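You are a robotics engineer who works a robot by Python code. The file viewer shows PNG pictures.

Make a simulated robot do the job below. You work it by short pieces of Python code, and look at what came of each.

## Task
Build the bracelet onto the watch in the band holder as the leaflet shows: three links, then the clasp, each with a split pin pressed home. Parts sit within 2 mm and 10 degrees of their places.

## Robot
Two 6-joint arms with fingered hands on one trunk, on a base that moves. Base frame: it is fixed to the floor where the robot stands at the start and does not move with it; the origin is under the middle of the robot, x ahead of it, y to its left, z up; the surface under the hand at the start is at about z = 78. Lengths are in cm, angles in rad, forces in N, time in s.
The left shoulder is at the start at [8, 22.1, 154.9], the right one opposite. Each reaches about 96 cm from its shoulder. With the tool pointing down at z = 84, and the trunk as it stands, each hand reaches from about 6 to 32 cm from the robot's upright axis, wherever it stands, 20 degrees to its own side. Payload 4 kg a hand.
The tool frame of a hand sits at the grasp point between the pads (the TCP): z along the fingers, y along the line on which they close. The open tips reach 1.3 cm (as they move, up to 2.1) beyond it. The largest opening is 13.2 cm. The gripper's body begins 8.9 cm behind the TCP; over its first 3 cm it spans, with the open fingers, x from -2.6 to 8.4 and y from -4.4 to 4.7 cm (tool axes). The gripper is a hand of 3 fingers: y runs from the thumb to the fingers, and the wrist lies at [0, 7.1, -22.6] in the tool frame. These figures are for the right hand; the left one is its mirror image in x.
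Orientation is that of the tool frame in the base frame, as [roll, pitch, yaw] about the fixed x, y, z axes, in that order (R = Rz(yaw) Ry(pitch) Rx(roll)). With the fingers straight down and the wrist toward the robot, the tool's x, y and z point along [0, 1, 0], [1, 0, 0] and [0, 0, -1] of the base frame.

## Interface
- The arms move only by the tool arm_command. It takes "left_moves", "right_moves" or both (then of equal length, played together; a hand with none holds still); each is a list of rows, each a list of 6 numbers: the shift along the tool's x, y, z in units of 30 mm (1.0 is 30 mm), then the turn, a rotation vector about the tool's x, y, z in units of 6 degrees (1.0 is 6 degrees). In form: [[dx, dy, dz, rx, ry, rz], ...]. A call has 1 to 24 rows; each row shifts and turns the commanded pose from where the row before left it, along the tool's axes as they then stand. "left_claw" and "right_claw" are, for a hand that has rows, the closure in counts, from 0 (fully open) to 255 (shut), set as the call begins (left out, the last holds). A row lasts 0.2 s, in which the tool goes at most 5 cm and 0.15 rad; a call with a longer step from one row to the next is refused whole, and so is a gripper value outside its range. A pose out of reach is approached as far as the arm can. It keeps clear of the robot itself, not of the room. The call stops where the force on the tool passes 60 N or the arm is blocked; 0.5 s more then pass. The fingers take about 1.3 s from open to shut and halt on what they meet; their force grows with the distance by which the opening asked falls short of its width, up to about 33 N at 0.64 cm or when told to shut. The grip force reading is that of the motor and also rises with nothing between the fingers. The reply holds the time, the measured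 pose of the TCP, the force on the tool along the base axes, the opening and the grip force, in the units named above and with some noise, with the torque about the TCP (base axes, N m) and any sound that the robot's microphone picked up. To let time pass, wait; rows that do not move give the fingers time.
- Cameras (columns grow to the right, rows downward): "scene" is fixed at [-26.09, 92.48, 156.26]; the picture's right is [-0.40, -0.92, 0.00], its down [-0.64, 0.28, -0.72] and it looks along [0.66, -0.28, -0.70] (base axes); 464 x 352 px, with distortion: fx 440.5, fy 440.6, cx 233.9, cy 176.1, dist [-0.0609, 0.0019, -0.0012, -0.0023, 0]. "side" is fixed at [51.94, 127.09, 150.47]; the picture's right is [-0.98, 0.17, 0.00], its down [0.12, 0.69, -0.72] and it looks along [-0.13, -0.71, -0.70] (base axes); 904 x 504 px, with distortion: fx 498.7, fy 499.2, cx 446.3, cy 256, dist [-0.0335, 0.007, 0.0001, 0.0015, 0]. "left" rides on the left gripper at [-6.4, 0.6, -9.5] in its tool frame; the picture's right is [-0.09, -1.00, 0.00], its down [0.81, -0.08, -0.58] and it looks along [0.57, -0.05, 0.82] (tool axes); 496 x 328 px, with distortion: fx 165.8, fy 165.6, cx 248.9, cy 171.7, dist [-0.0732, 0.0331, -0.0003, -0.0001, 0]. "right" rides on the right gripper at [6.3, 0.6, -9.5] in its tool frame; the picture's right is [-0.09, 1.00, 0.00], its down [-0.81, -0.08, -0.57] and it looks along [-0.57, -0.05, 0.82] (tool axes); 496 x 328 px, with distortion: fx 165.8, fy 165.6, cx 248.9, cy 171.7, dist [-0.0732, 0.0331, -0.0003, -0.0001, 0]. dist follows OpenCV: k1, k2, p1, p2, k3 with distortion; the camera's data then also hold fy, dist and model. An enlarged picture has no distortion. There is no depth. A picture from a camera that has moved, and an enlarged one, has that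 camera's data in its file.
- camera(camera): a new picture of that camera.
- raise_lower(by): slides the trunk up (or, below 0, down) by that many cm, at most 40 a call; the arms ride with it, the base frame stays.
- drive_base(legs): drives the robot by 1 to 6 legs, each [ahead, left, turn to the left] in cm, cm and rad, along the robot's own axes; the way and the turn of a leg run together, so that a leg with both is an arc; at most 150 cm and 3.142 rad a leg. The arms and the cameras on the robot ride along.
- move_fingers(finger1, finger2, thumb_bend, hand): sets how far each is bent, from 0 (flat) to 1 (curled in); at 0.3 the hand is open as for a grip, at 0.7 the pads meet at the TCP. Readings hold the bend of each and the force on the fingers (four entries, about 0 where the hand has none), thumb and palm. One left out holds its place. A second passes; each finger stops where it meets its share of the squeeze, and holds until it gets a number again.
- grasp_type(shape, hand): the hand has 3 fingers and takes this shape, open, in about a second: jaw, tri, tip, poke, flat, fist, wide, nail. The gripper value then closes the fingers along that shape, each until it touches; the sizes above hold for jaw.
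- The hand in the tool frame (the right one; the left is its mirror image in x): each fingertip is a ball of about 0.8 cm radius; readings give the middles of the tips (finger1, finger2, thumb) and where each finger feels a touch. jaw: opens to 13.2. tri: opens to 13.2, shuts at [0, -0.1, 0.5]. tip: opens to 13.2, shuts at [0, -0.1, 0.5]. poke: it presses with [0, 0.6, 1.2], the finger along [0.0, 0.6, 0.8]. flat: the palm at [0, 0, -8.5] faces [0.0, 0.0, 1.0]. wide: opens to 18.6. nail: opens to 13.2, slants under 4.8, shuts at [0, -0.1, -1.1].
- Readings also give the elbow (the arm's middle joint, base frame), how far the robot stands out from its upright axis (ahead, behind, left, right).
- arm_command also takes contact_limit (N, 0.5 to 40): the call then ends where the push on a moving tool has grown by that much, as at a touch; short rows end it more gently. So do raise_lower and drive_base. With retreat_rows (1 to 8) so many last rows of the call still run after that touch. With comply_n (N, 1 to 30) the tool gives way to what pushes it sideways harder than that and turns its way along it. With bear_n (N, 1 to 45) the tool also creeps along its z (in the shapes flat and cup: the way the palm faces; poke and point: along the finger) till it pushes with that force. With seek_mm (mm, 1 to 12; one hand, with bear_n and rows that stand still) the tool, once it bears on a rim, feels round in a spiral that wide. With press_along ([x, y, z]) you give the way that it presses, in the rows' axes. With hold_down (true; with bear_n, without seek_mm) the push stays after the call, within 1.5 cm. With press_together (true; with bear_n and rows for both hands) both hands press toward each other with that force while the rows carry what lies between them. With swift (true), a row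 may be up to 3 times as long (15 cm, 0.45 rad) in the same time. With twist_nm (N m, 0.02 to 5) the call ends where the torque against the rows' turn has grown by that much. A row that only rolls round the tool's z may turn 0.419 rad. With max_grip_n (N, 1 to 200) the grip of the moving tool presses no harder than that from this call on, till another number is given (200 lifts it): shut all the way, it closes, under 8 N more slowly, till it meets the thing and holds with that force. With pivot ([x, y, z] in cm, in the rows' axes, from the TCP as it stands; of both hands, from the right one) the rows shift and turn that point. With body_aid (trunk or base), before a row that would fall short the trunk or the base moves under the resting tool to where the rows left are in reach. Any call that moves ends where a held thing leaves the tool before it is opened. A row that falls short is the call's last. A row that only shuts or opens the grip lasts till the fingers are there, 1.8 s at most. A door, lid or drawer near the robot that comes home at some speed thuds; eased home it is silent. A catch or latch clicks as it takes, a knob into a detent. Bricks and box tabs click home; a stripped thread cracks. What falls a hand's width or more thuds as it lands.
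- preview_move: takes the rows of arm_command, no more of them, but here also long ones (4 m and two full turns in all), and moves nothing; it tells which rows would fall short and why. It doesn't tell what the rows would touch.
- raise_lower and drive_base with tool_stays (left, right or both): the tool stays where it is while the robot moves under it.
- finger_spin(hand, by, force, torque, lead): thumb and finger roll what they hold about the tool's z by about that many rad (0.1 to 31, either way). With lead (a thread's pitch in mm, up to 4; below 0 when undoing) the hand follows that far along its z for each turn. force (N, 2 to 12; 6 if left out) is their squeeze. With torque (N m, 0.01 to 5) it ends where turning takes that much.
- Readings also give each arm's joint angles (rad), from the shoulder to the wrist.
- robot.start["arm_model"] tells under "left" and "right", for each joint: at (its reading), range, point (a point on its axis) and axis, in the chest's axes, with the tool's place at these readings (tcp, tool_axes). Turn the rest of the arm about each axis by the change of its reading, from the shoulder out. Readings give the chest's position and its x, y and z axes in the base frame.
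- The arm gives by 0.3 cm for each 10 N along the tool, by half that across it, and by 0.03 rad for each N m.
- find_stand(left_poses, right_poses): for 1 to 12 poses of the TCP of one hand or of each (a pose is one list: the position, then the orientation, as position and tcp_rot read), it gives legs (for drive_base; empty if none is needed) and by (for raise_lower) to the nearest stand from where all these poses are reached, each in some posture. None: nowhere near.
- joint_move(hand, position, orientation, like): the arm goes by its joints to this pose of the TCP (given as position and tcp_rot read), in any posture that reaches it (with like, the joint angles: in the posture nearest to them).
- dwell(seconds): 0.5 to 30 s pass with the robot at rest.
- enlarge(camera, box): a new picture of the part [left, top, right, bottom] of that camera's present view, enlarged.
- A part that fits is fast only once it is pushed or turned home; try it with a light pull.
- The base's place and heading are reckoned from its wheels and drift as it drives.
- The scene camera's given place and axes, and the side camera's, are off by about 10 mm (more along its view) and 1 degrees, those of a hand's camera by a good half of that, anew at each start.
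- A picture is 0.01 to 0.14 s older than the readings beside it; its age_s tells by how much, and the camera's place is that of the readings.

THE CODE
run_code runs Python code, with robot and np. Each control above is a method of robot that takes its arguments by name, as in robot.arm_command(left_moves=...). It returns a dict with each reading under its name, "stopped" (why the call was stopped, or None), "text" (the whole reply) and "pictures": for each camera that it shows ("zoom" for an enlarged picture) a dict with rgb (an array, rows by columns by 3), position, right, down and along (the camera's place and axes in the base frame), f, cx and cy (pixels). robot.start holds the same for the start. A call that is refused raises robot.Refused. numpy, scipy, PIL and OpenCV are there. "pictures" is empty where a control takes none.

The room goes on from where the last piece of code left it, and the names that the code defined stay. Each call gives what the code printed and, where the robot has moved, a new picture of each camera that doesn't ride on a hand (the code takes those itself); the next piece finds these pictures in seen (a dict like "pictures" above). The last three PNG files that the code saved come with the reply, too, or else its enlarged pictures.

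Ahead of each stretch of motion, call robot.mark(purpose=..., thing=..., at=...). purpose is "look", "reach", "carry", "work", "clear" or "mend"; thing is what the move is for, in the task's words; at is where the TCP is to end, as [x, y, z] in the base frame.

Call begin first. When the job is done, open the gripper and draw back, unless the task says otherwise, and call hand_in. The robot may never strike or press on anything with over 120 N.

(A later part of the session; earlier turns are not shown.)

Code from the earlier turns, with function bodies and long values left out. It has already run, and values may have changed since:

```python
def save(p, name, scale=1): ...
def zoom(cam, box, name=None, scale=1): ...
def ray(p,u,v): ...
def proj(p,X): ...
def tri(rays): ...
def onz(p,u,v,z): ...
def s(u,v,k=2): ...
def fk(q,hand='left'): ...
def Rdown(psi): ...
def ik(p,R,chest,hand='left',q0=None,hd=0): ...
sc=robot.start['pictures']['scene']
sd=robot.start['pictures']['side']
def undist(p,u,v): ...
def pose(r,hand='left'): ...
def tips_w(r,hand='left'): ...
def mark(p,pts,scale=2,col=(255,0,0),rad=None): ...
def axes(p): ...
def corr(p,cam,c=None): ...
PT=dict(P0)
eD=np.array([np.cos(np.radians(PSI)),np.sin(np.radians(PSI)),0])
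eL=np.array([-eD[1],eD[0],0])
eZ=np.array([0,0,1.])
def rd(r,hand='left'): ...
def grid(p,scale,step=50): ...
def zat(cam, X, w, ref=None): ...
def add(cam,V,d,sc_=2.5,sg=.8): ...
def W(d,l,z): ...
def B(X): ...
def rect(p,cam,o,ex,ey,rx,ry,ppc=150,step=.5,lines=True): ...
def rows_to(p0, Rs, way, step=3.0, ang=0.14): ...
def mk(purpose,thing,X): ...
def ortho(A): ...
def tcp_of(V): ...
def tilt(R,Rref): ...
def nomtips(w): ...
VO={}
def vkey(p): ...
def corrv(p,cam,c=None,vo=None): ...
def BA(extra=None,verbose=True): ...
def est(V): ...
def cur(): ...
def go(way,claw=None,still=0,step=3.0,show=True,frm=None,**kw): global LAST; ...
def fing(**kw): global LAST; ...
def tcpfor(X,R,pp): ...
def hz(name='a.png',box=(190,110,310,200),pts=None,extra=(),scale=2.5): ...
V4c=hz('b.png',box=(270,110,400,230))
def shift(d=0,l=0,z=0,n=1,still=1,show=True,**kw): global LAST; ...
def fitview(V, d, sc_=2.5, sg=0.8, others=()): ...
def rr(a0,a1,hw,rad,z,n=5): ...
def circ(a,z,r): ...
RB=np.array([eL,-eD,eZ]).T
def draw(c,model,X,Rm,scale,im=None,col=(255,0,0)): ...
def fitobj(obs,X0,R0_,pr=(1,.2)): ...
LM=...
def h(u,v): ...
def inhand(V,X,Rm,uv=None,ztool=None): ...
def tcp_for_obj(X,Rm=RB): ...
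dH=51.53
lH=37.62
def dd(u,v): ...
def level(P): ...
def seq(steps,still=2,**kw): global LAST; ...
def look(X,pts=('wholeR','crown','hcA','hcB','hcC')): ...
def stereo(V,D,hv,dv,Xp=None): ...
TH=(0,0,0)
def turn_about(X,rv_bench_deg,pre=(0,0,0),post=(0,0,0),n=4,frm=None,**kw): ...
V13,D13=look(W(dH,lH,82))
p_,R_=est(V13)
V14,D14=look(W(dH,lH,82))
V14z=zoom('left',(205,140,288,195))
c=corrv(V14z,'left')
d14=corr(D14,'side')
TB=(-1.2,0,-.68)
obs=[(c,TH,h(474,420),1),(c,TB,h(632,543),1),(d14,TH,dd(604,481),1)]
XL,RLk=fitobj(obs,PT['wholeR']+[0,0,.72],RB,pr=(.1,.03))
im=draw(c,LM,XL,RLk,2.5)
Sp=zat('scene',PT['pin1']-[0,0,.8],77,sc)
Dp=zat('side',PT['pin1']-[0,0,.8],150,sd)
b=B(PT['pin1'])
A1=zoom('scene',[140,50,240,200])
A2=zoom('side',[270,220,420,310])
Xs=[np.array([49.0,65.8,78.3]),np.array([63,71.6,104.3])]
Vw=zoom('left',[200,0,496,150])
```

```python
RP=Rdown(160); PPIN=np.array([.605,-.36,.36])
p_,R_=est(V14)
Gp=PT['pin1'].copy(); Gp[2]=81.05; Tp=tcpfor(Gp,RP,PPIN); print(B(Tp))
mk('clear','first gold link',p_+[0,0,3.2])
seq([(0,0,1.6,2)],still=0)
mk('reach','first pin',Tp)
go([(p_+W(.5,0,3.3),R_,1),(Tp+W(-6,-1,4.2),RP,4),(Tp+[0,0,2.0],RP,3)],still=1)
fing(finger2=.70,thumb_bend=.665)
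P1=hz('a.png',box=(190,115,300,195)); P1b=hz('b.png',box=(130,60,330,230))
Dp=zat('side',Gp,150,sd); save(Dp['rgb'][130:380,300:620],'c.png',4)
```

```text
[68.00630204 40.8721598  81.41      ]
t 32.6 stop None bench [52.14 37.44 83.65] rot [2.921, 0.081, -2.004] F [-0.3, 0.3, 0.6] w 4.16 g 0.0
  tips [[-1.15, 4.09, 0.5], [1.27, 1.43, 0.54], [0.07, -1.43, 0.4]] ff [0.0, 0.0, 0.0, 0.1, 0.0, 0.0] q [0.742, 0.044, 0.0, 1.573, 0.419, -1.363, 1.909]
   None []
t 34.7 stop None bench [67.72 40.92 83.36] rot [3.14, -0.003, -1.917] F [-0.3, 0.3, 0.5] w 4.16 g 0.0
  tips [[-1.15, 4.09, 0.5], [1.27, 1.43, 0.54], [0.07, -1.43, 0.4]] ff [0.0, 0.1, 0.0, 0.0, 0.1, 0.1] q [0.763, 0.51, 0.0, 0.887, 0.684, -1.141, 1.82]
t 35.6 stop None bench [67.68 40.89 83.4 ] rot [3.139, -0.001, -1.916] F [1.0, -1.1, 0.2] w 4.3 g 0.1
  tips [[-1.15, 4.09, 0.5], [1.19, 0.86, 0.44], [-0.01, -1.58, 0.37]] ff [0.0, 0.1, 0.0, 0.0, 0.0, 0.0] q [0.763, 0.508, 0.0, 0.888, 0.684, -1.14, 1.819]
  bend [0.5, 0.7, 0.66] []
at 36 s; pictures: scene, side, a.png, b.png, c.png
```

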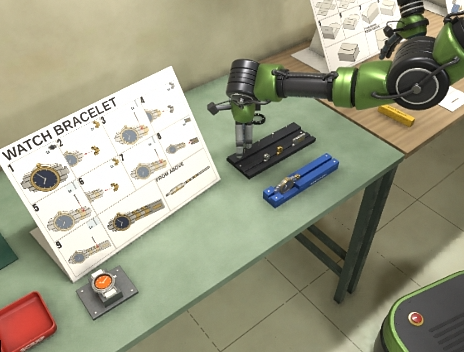

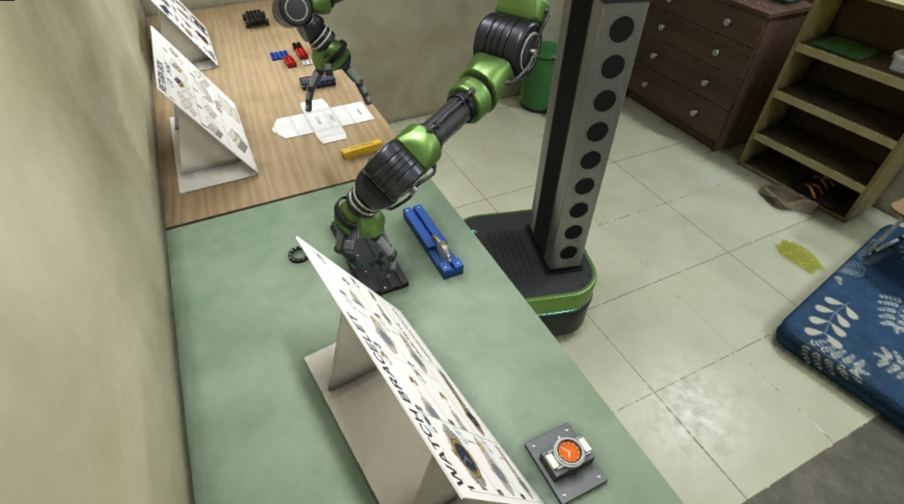

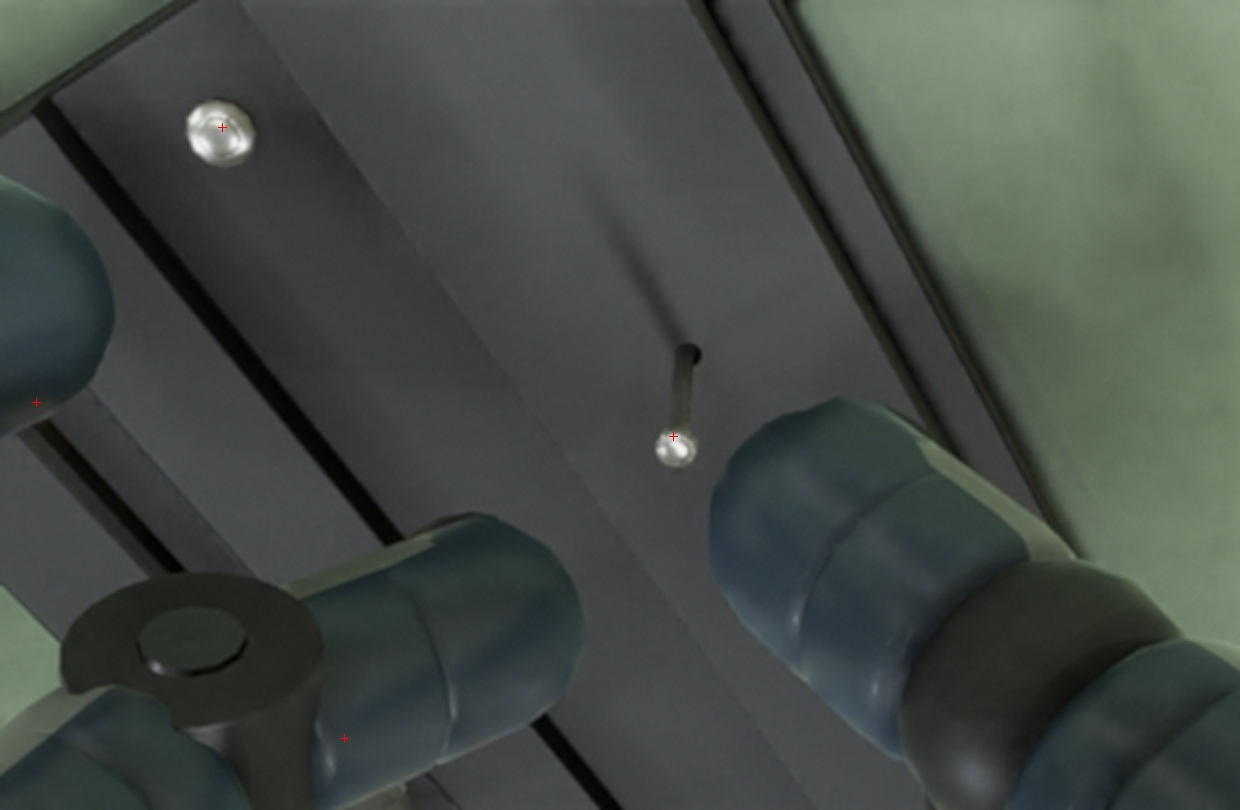

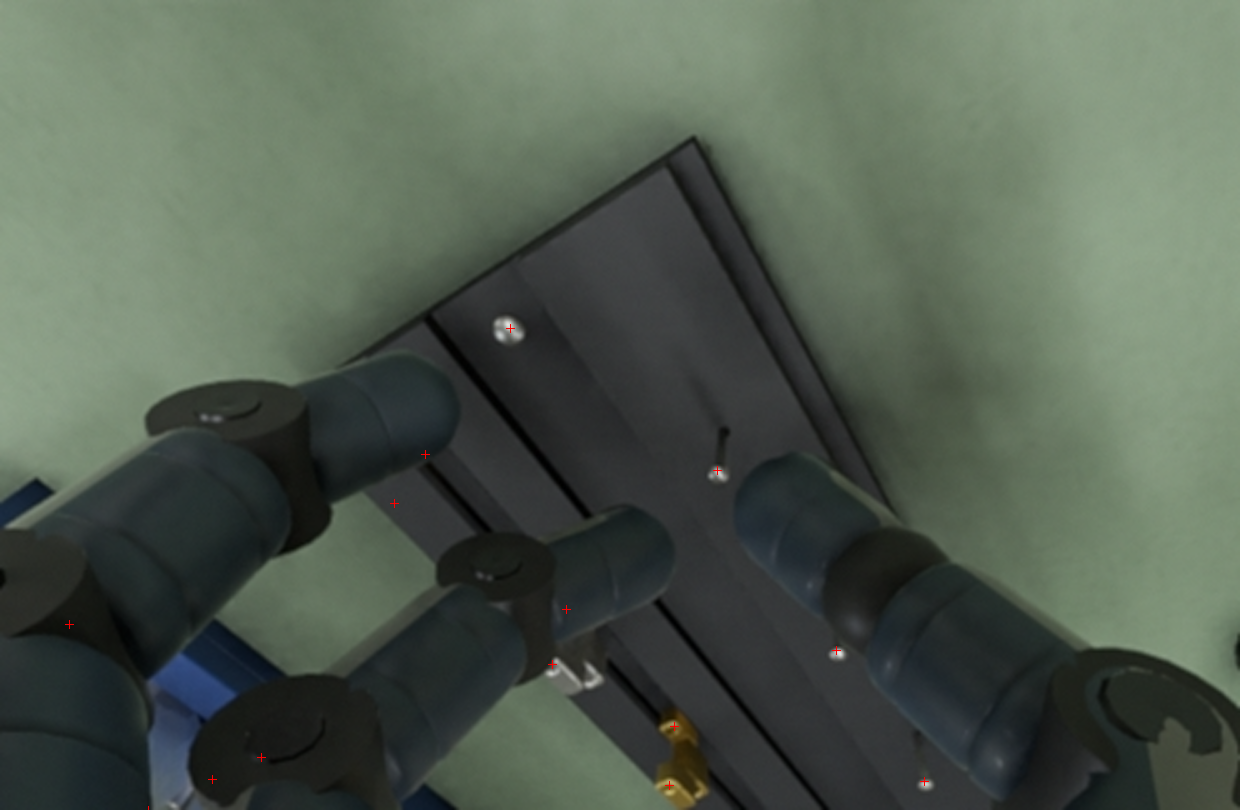

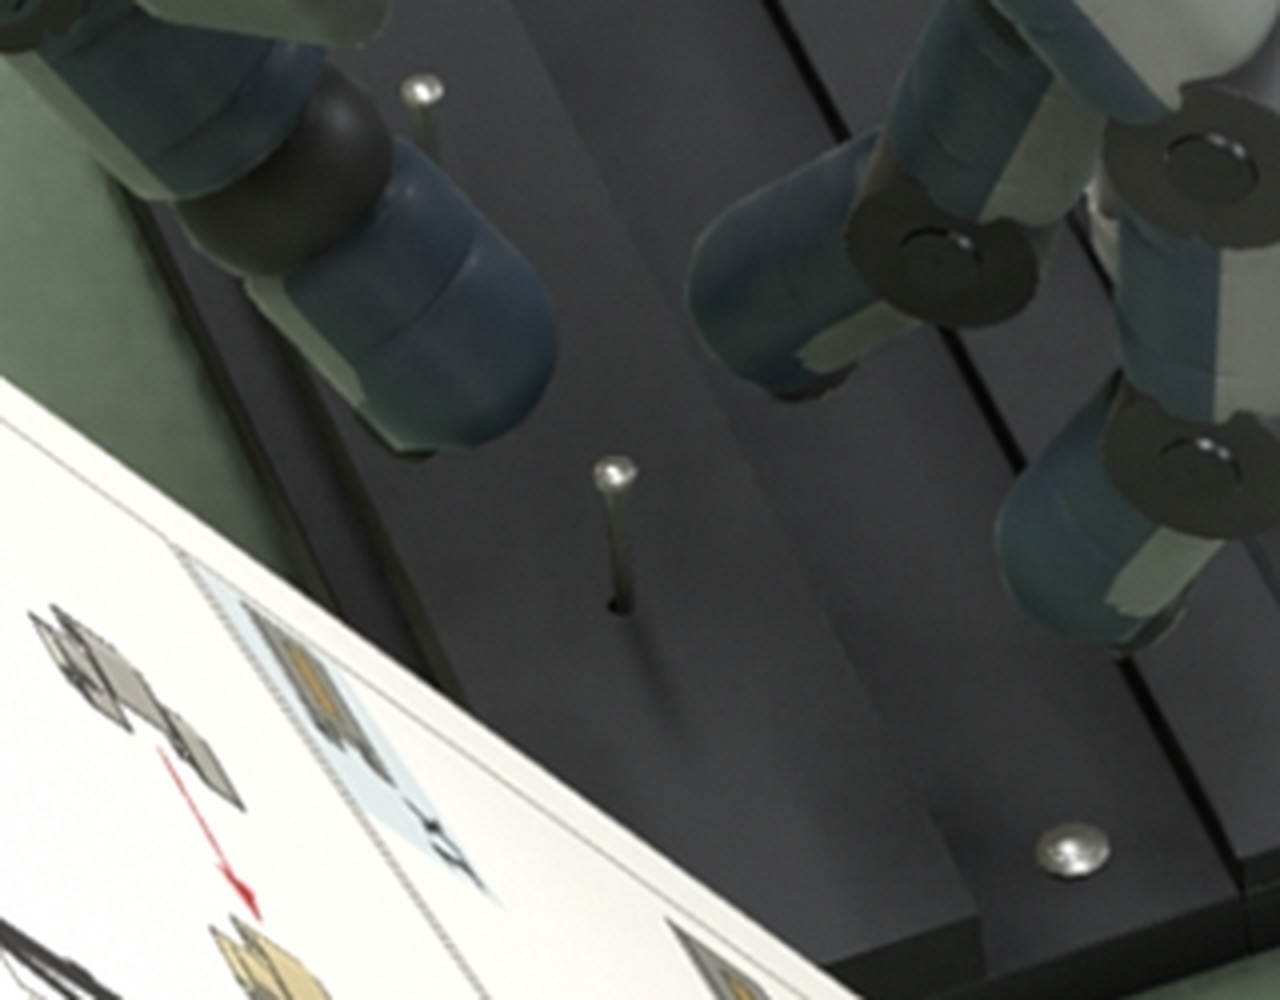

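```python
fitview(P1,{'tscrA':(220,132),'pin1':(676,448)},others=[(P1b,{'pin2':(837,653),'pin3':(925,784),'L3hole':(670,788)})])
cP=corrv(P1,'left'); dP=corr(Dp,'side')
Hp,e=tri([ray(cP,*h(688,355)),ray(dP,*dd(620,603)),ray(corr(V4c,'left'),*h(499,297))]); print('pin hole',B(Hp).round(2),e)
Hp=onz(cP,*h(688,355),79.8); print(B(Hp).round(2),B(onz(dP,*dd(620,603),79.8)).round(2))
p_,R_=est(P1); print('pinch',B(p_+R_@PPIN).round(2),tilt(R_,RP))
Gp=(Hp+PT['pin1'])/2; Gp[2]=81.08; e=B(Gp-(p_+R_@PPIN)); print(e)
seq([(e[0],e[1],-.6,1),(0,0,e[2]+.6,3)],still=3,contact_limit=4)
P2=hz('a.png',box=(190,115,300,195),extra=[Hp])
Dp2=zat('side',Gp,150,sd); save(Dp2['rgb'][130:380,300:620],'c.png',4)
```

```text
view off [ 0.001  0.042 -0.089] res [ 0.6  0.8 -0.6 -1.4  0.2  0.4  0.   0.5 -0.2  0.2]
pin hole [68.06 40.12 79.78] [0.003033841902194661, 0.010377615728296728, 0.00880519543855327]
[68.06 40.13 79.8 ] [68.06 40.15 79.8 ]
pinch [67.76 40.17 83.08] [0.05 0.1  0.14]
[ 0.24220853 -0.01811504 -2.00169172]
t 37.2 stop None bench [68.32 40.82 81.33] rot [3.139, -0.001, -1.916] F [0.2, -0.7, -0.2] w 4.3 g 0.1
  tips [[-1.15, 4.09, 0.5], [1.2, 0.81, 0.49], [-0.01, -1.58, 0.37]] ff [0.0, 0.0, 0.1, 0.0, 0.0, 0.0] q [0.759, 0.552, 0.0, 0.75, 0.714, -1.066, 1.754]
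  meanF bench [ 0.3  -0.36 -0.06]
   None []
at 37 s; pictures: scene, side, a.png, c.png
```

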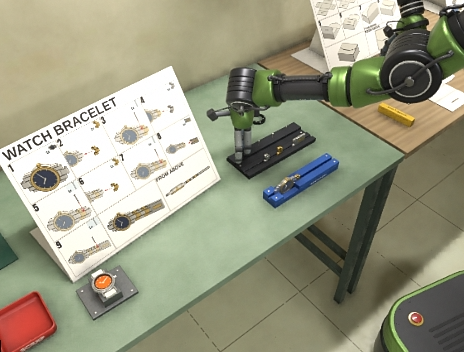

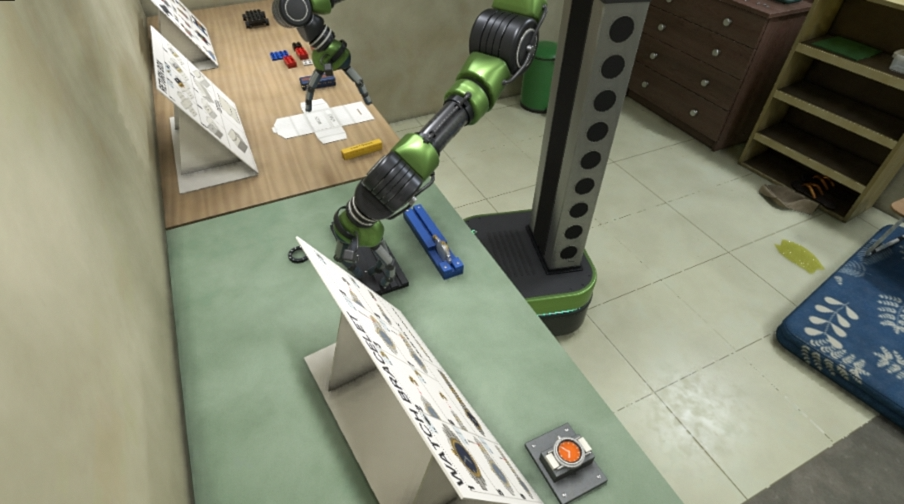

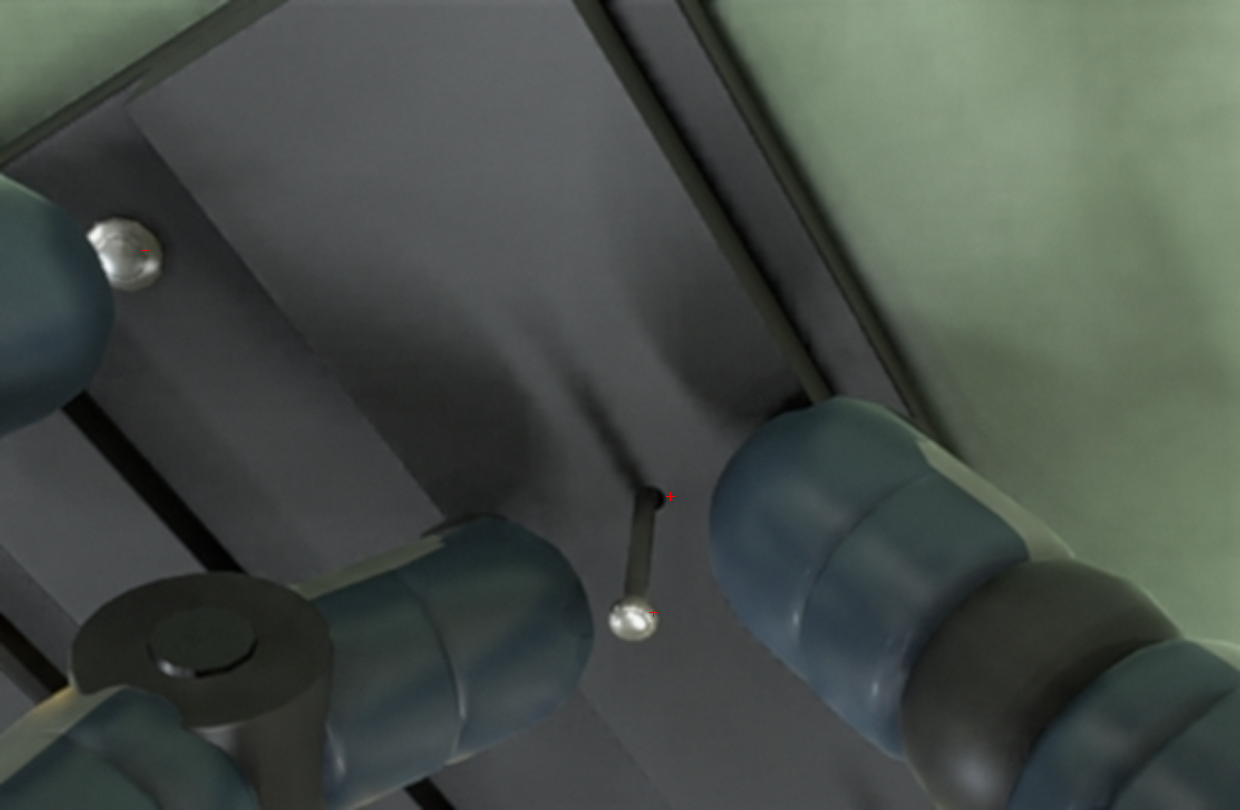

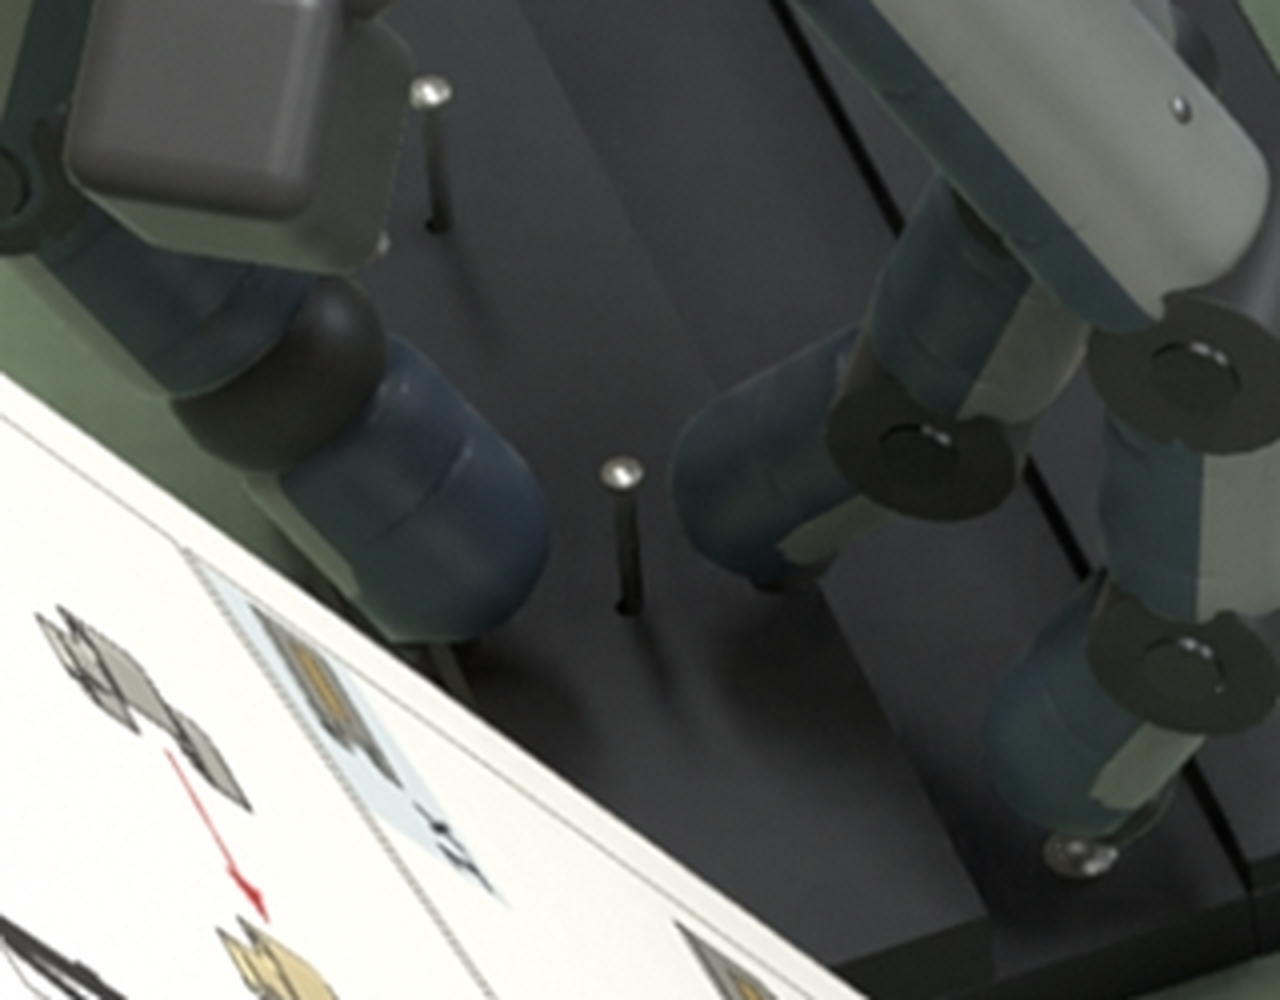

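```python
PT['pin1h']=Hp
P2b=hz('b.png',box=(230,130,360,250))
fitview(P2,{'tscrA':(123,253),'pin1':(633,619),'pin1h':(650,499)})
p_,R_=est(P2); print('pinch',B(p_+R_@PPIN).round(2),tilt(R_,RP), 'err',B(Gp-(p_+R_@PPIN)).round(2))
print('pin head in tool',(R_.T@(PT['pin1']-p_)).round(2),'hole',(R_.T@(Hp-p_)).round(2))
tw=np.array([[1.21,.81,.47],[0,-1.5,.39]])@R_.T+p_
save(mark(corrv(P2,'left'),tw,2.5,rad=.86),'a.png')
save(mark(corr(Dp2,'side'),tw,4,rad=.86)[520:1520,1200:2480],'c.png')
```

```text
view off [ 0.11  -0.065 -0.063] res [ 0.2  0.1 -0.3 -0.7  0.5  0.5]
pinch [68.09 40.15 80.97] [0.04 0.04 0.22] err [-0.09 -0.    0.11]
pin head in tool [ 0.68 -0.23  0.04] hole [ 0.65 -0.35  1.53]
at 37 s; pictures: b.png, a.png, c.png
```

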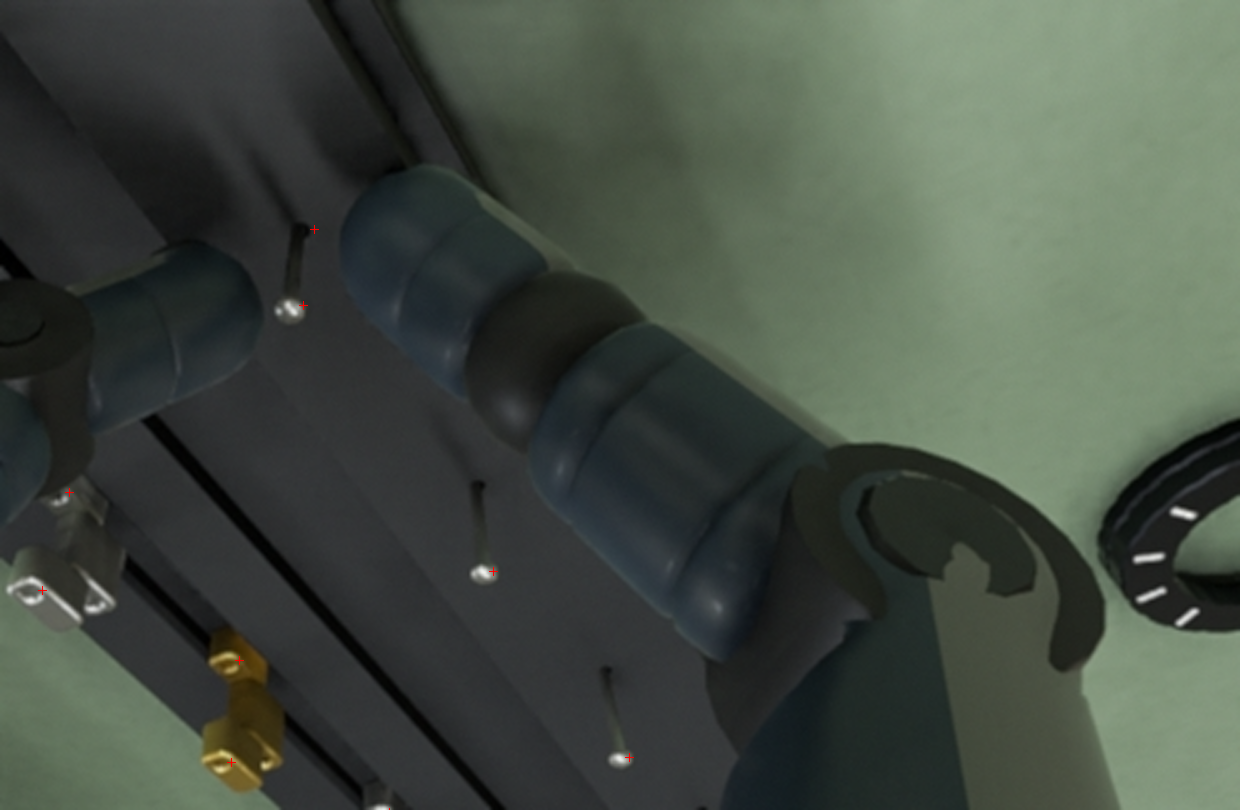

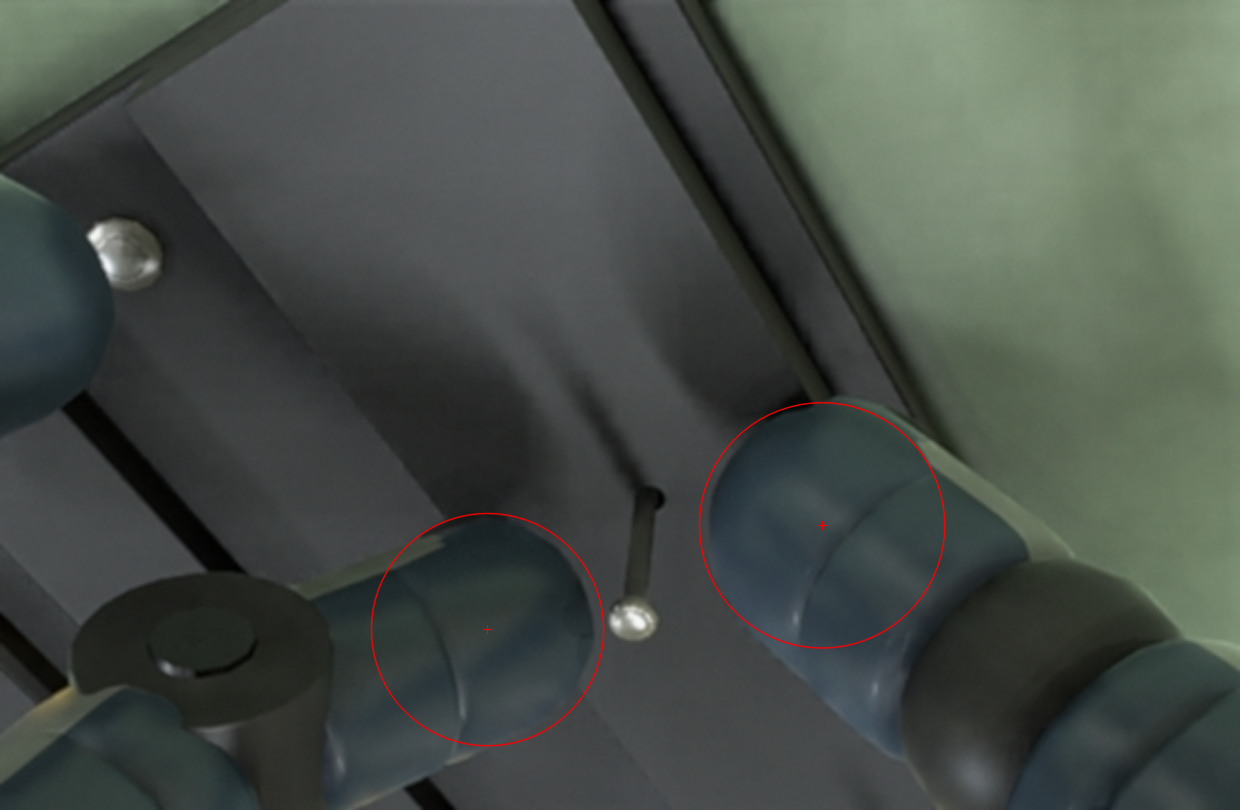

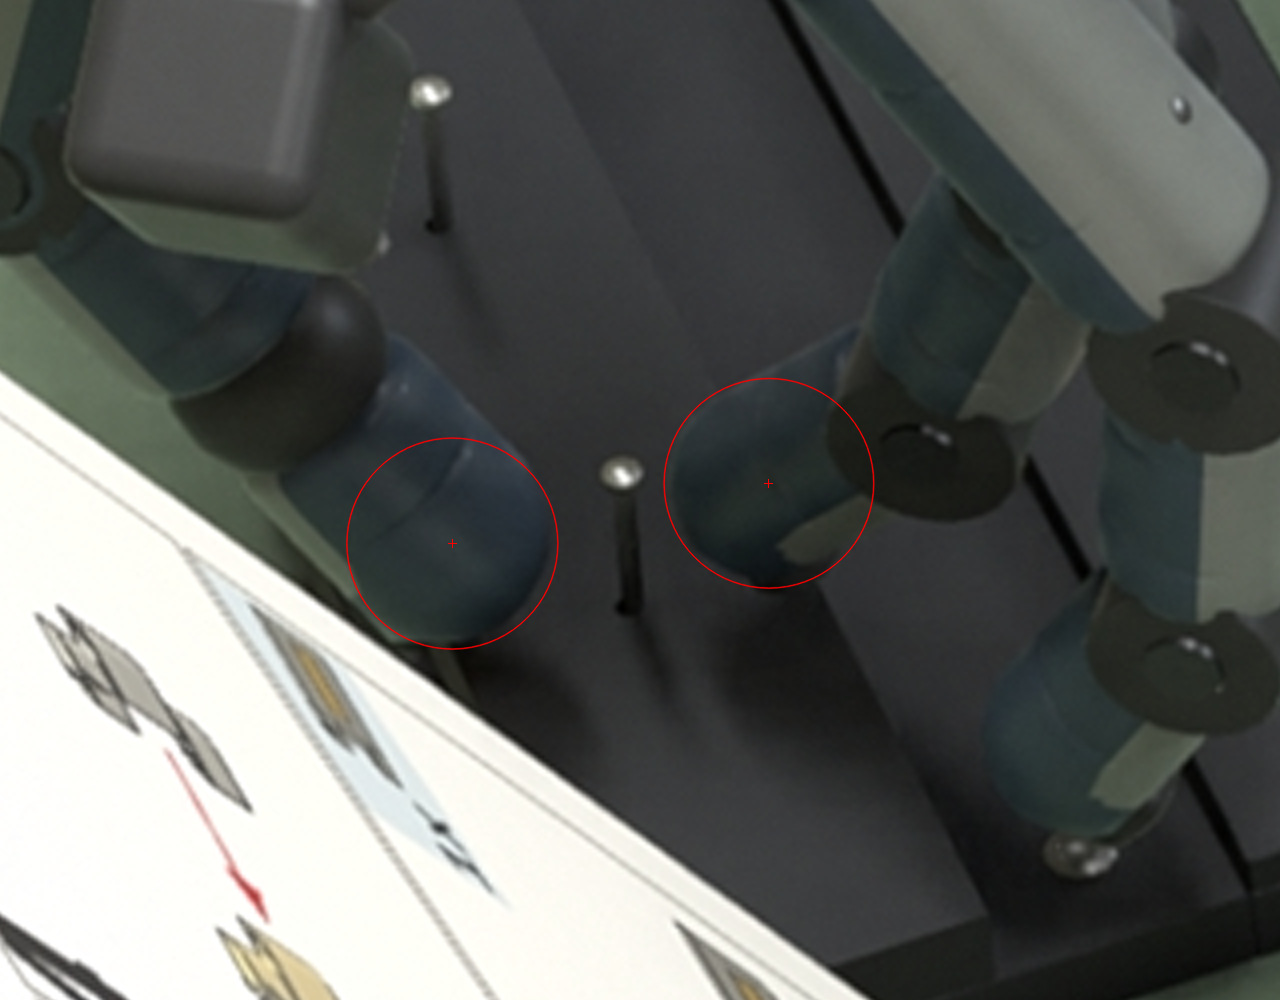

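```python
fing(finger2=.728,thumb_bend=.702)
P3=hz('a.png',box=(205,140,288,195),pts=[])
Dp3=zat('side',Gp,150,sd); save(Dp3['rgb'][130:380,300:620],'c.png',4)
```

```text
t 38.1 stop None bench [68.31 40.82 81.33] rot [3.139, -0.001, -1.916] F [0.5, 0.8, -0.5] w 3.7 g 0.8
  tips [[-1.15, 4.09, 0.5], [1.15, 0.53, 0.3], [-0.03, -1.02, 0.36]] ff [0.0, 0.3, 0.1, 0.0, 0.3, 0.0] q [0.759, 0.552, 0.0, 0.75, 0.714, -1.066, 1.754]
  bend [0.5, 0.72, 0.69] []
at 38 s; pictures: scene, side, a.png, c.png
```

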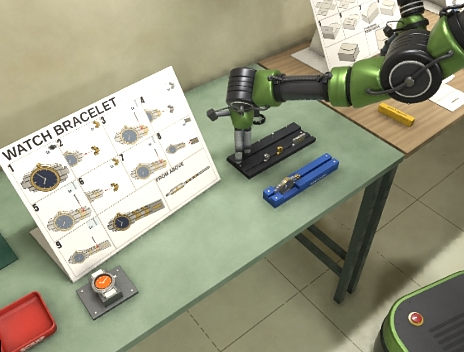

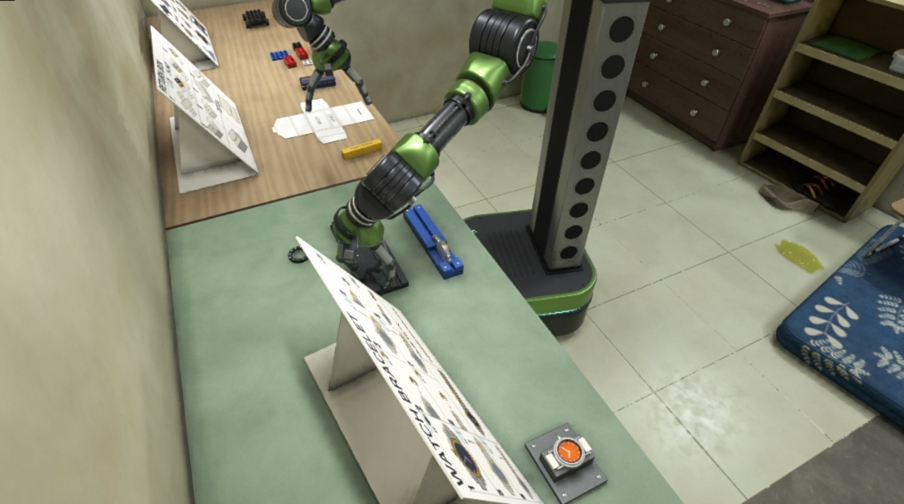

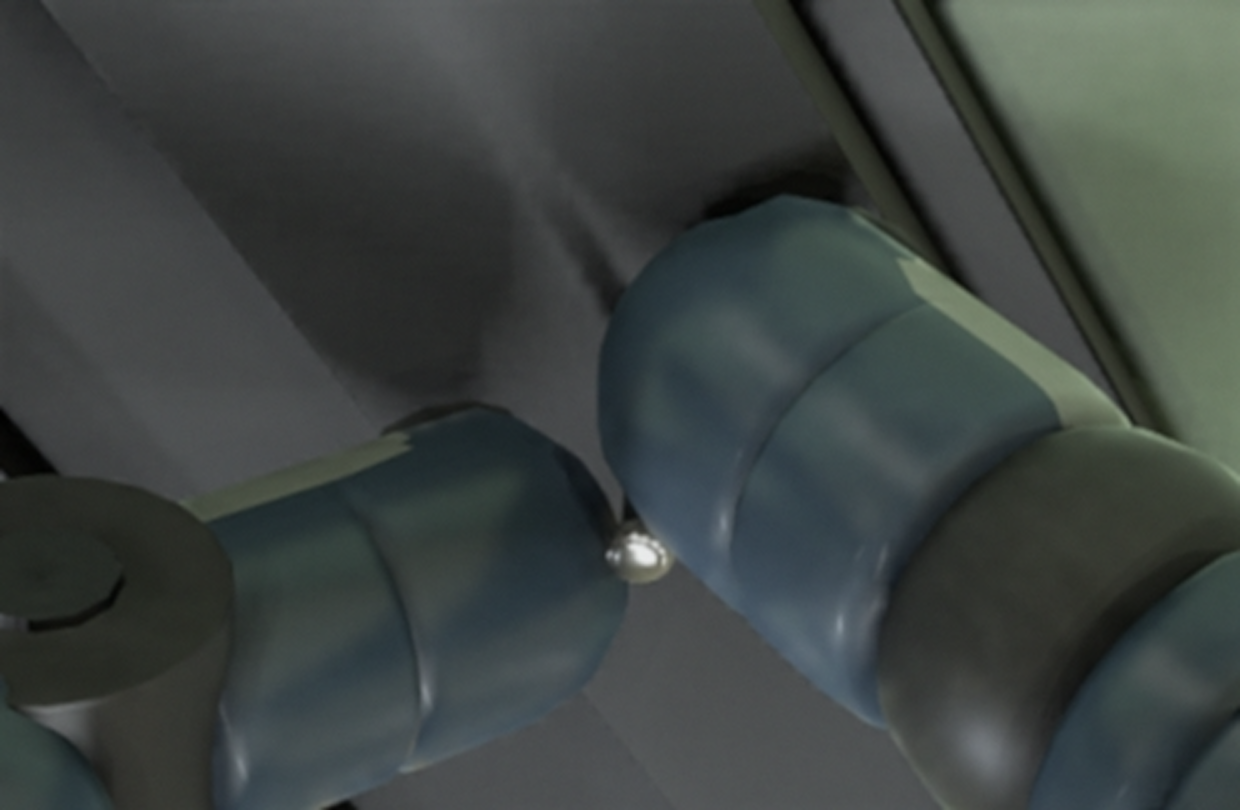

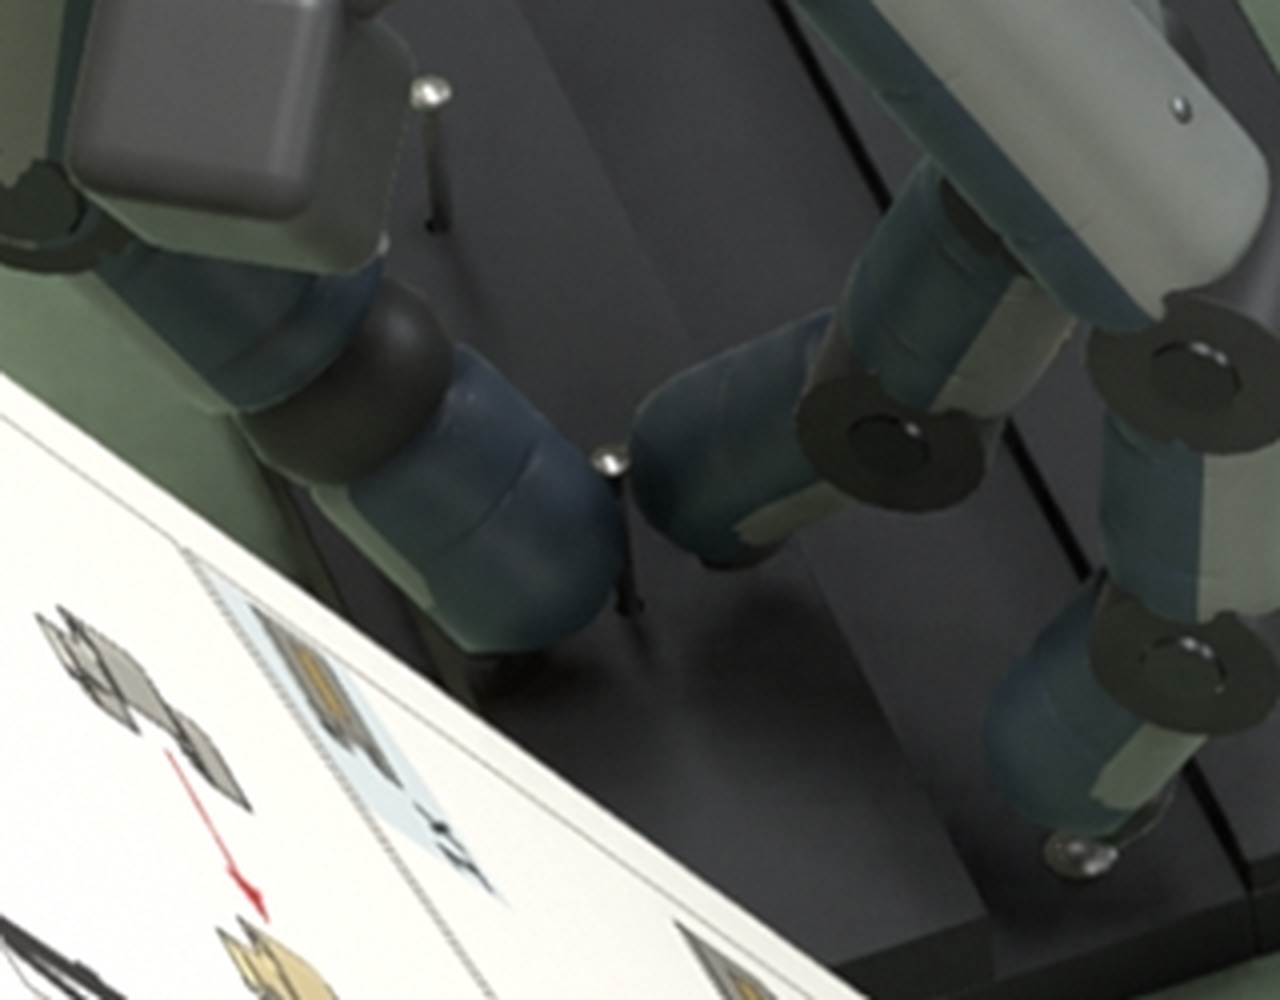

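```python
fing(finger2=.73,thumb_bend=.712)
P4=hz('a.png',box=(205,140,288,195),pts=[])
Dp4=zat('side',Gp,150,sd); save(Dp4['rgb'][130:380,300:620],'c.png',4)
```

```text
t 39.5 stop None bench [68.32 40.84 81.32] rot [3.139, -0.001, -1.916] F [0.5, -0.4, -0.3] w 3.53 g 0.2
  tips [[-1.15, 4.09, 0.5], [1.15, 0.34, 0.17], [-0.07, -0.74, 0.28]] ff [0.1, 0.3, 0.0, 0.0, 0.4, 0.0] q [0.759, 0.552, 0.0, 0.75, 0.714, -1.066, 1.754]
  bend [0.5, 0.73, 0.71] [('left_touch', [None, None, [0.8, -0.62, 0.15]])]
at 40 s; pictures: scene, side, a.png, c.png
```

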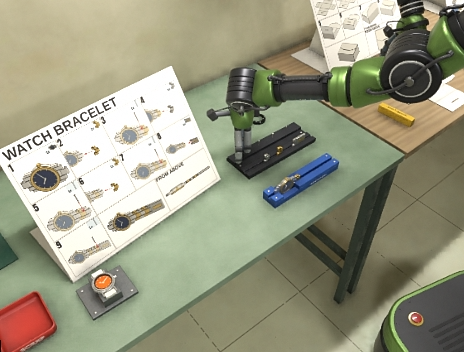

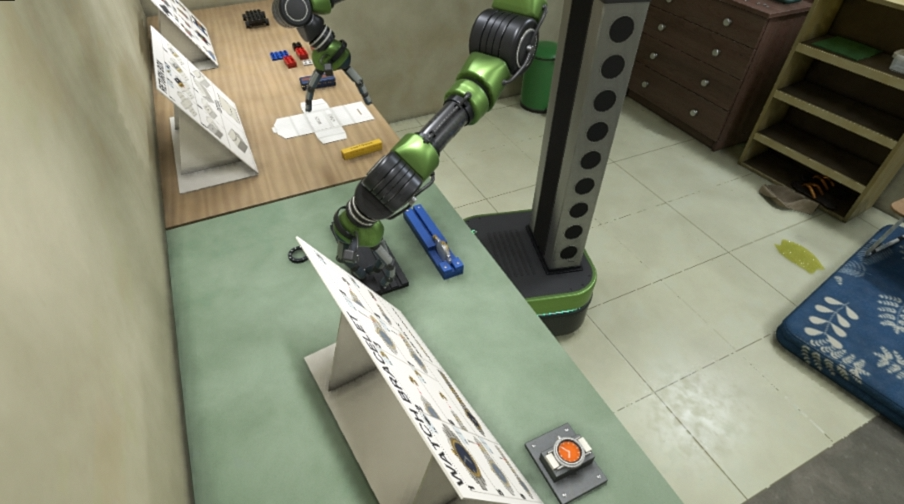

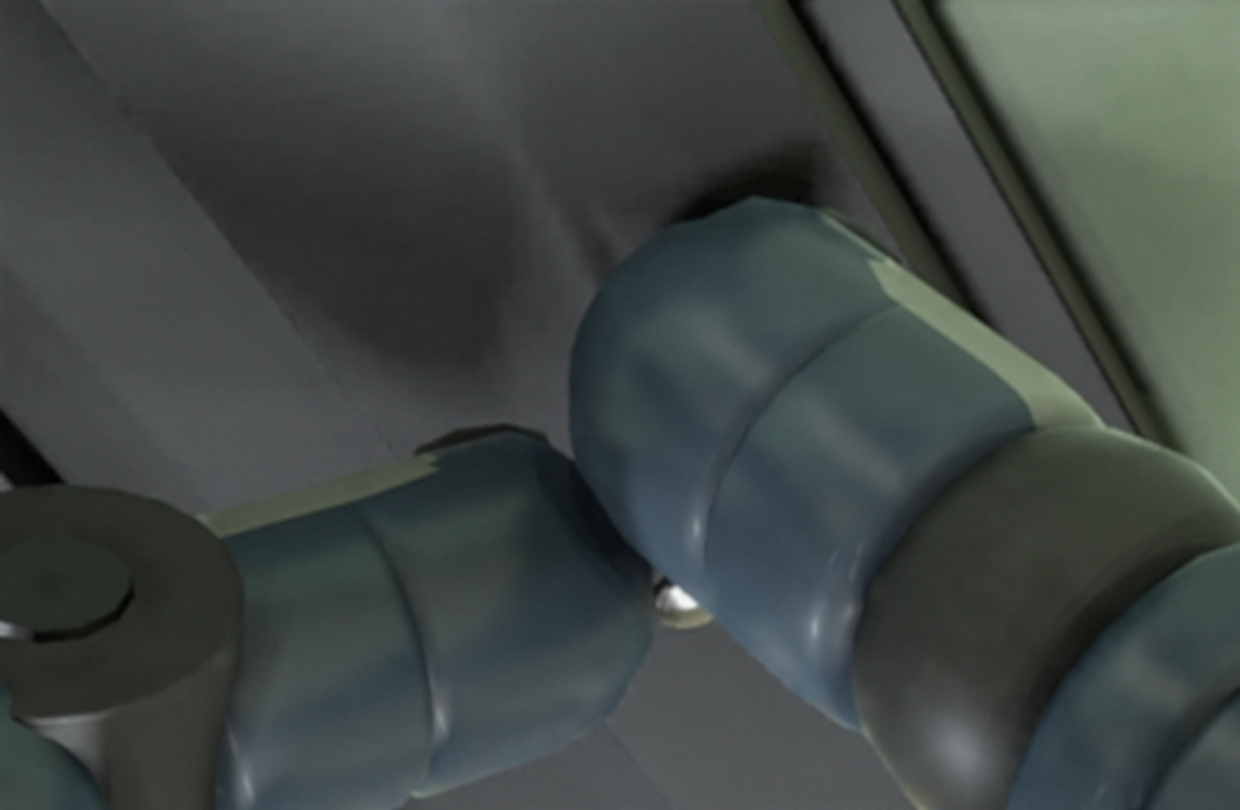

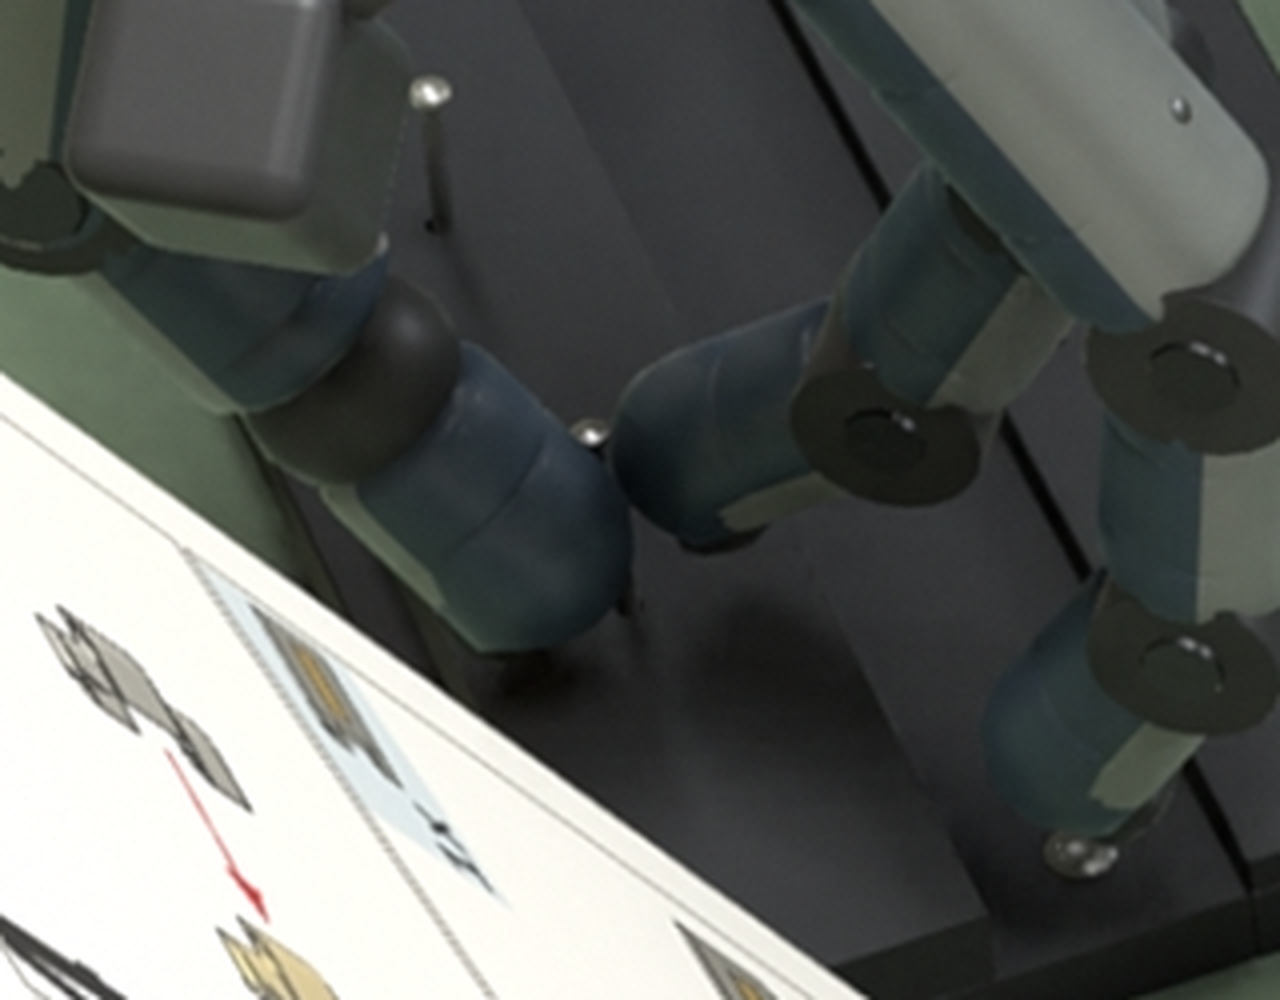

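```python
mk('mend','first pin',p_+R_@np.array([.04,-.39,0]))
fing(finger2=.69,thumb_bend=.68)
v=B(R_@np.array([.05,-.39,0])); seq([(v[0],v[1],0,2)],still=2)
P5=hz('a.png',box=(205,140,288,195),pts=[Hp,PT['pin1']]); P5b=hz('b.png',box=(190,115,360,250))
Dp5=zat('side',Gp,150,sd); save(Dp5['rgb'][130:380,300:620],'c.png',4)
```

```text
t 40.7 stop None bench [68.31 40.82 81.33] rot [3.139, -0.001, -1.916] F [-0.5, -0.8, 0.7] w 3.96 g 0.0
  tips [[-1.15, 4.09, 0.5], [1.22, 0.94, 0.42], [-0.01, -1.27, 0.45]] ff [0.0, 0.0, 0.0, 0.0, 0.1, 0.0] q [0.759, 0.552, 0.0, 0.75, 0.714, -1.066, 1.754]
  bend [0.5, 0.69, 0.68] []
t 41.6 stop None bench [68.52 40.57 81.19] rot [3.139, -0.001, -1.916] F [-0.2, -0.1, 1.1] w 3.96 g 0.1
  tips [[-1.15, 4.09, 0.5], [1.22, 0.94, 0.42], [-0.01, -1.27, 0.45]] ff [0.0, 0.1, 0.0, 0.0, 0.0, 0.0] q [0.752, 0.564, 0.0, 0.73, 0.717, -1.054, 1.754]
  meanF bench [-0.18 -0.29 -0.18]
   None []
at 42 s; pictures: scene, side, a.png, b.png, c.png
```

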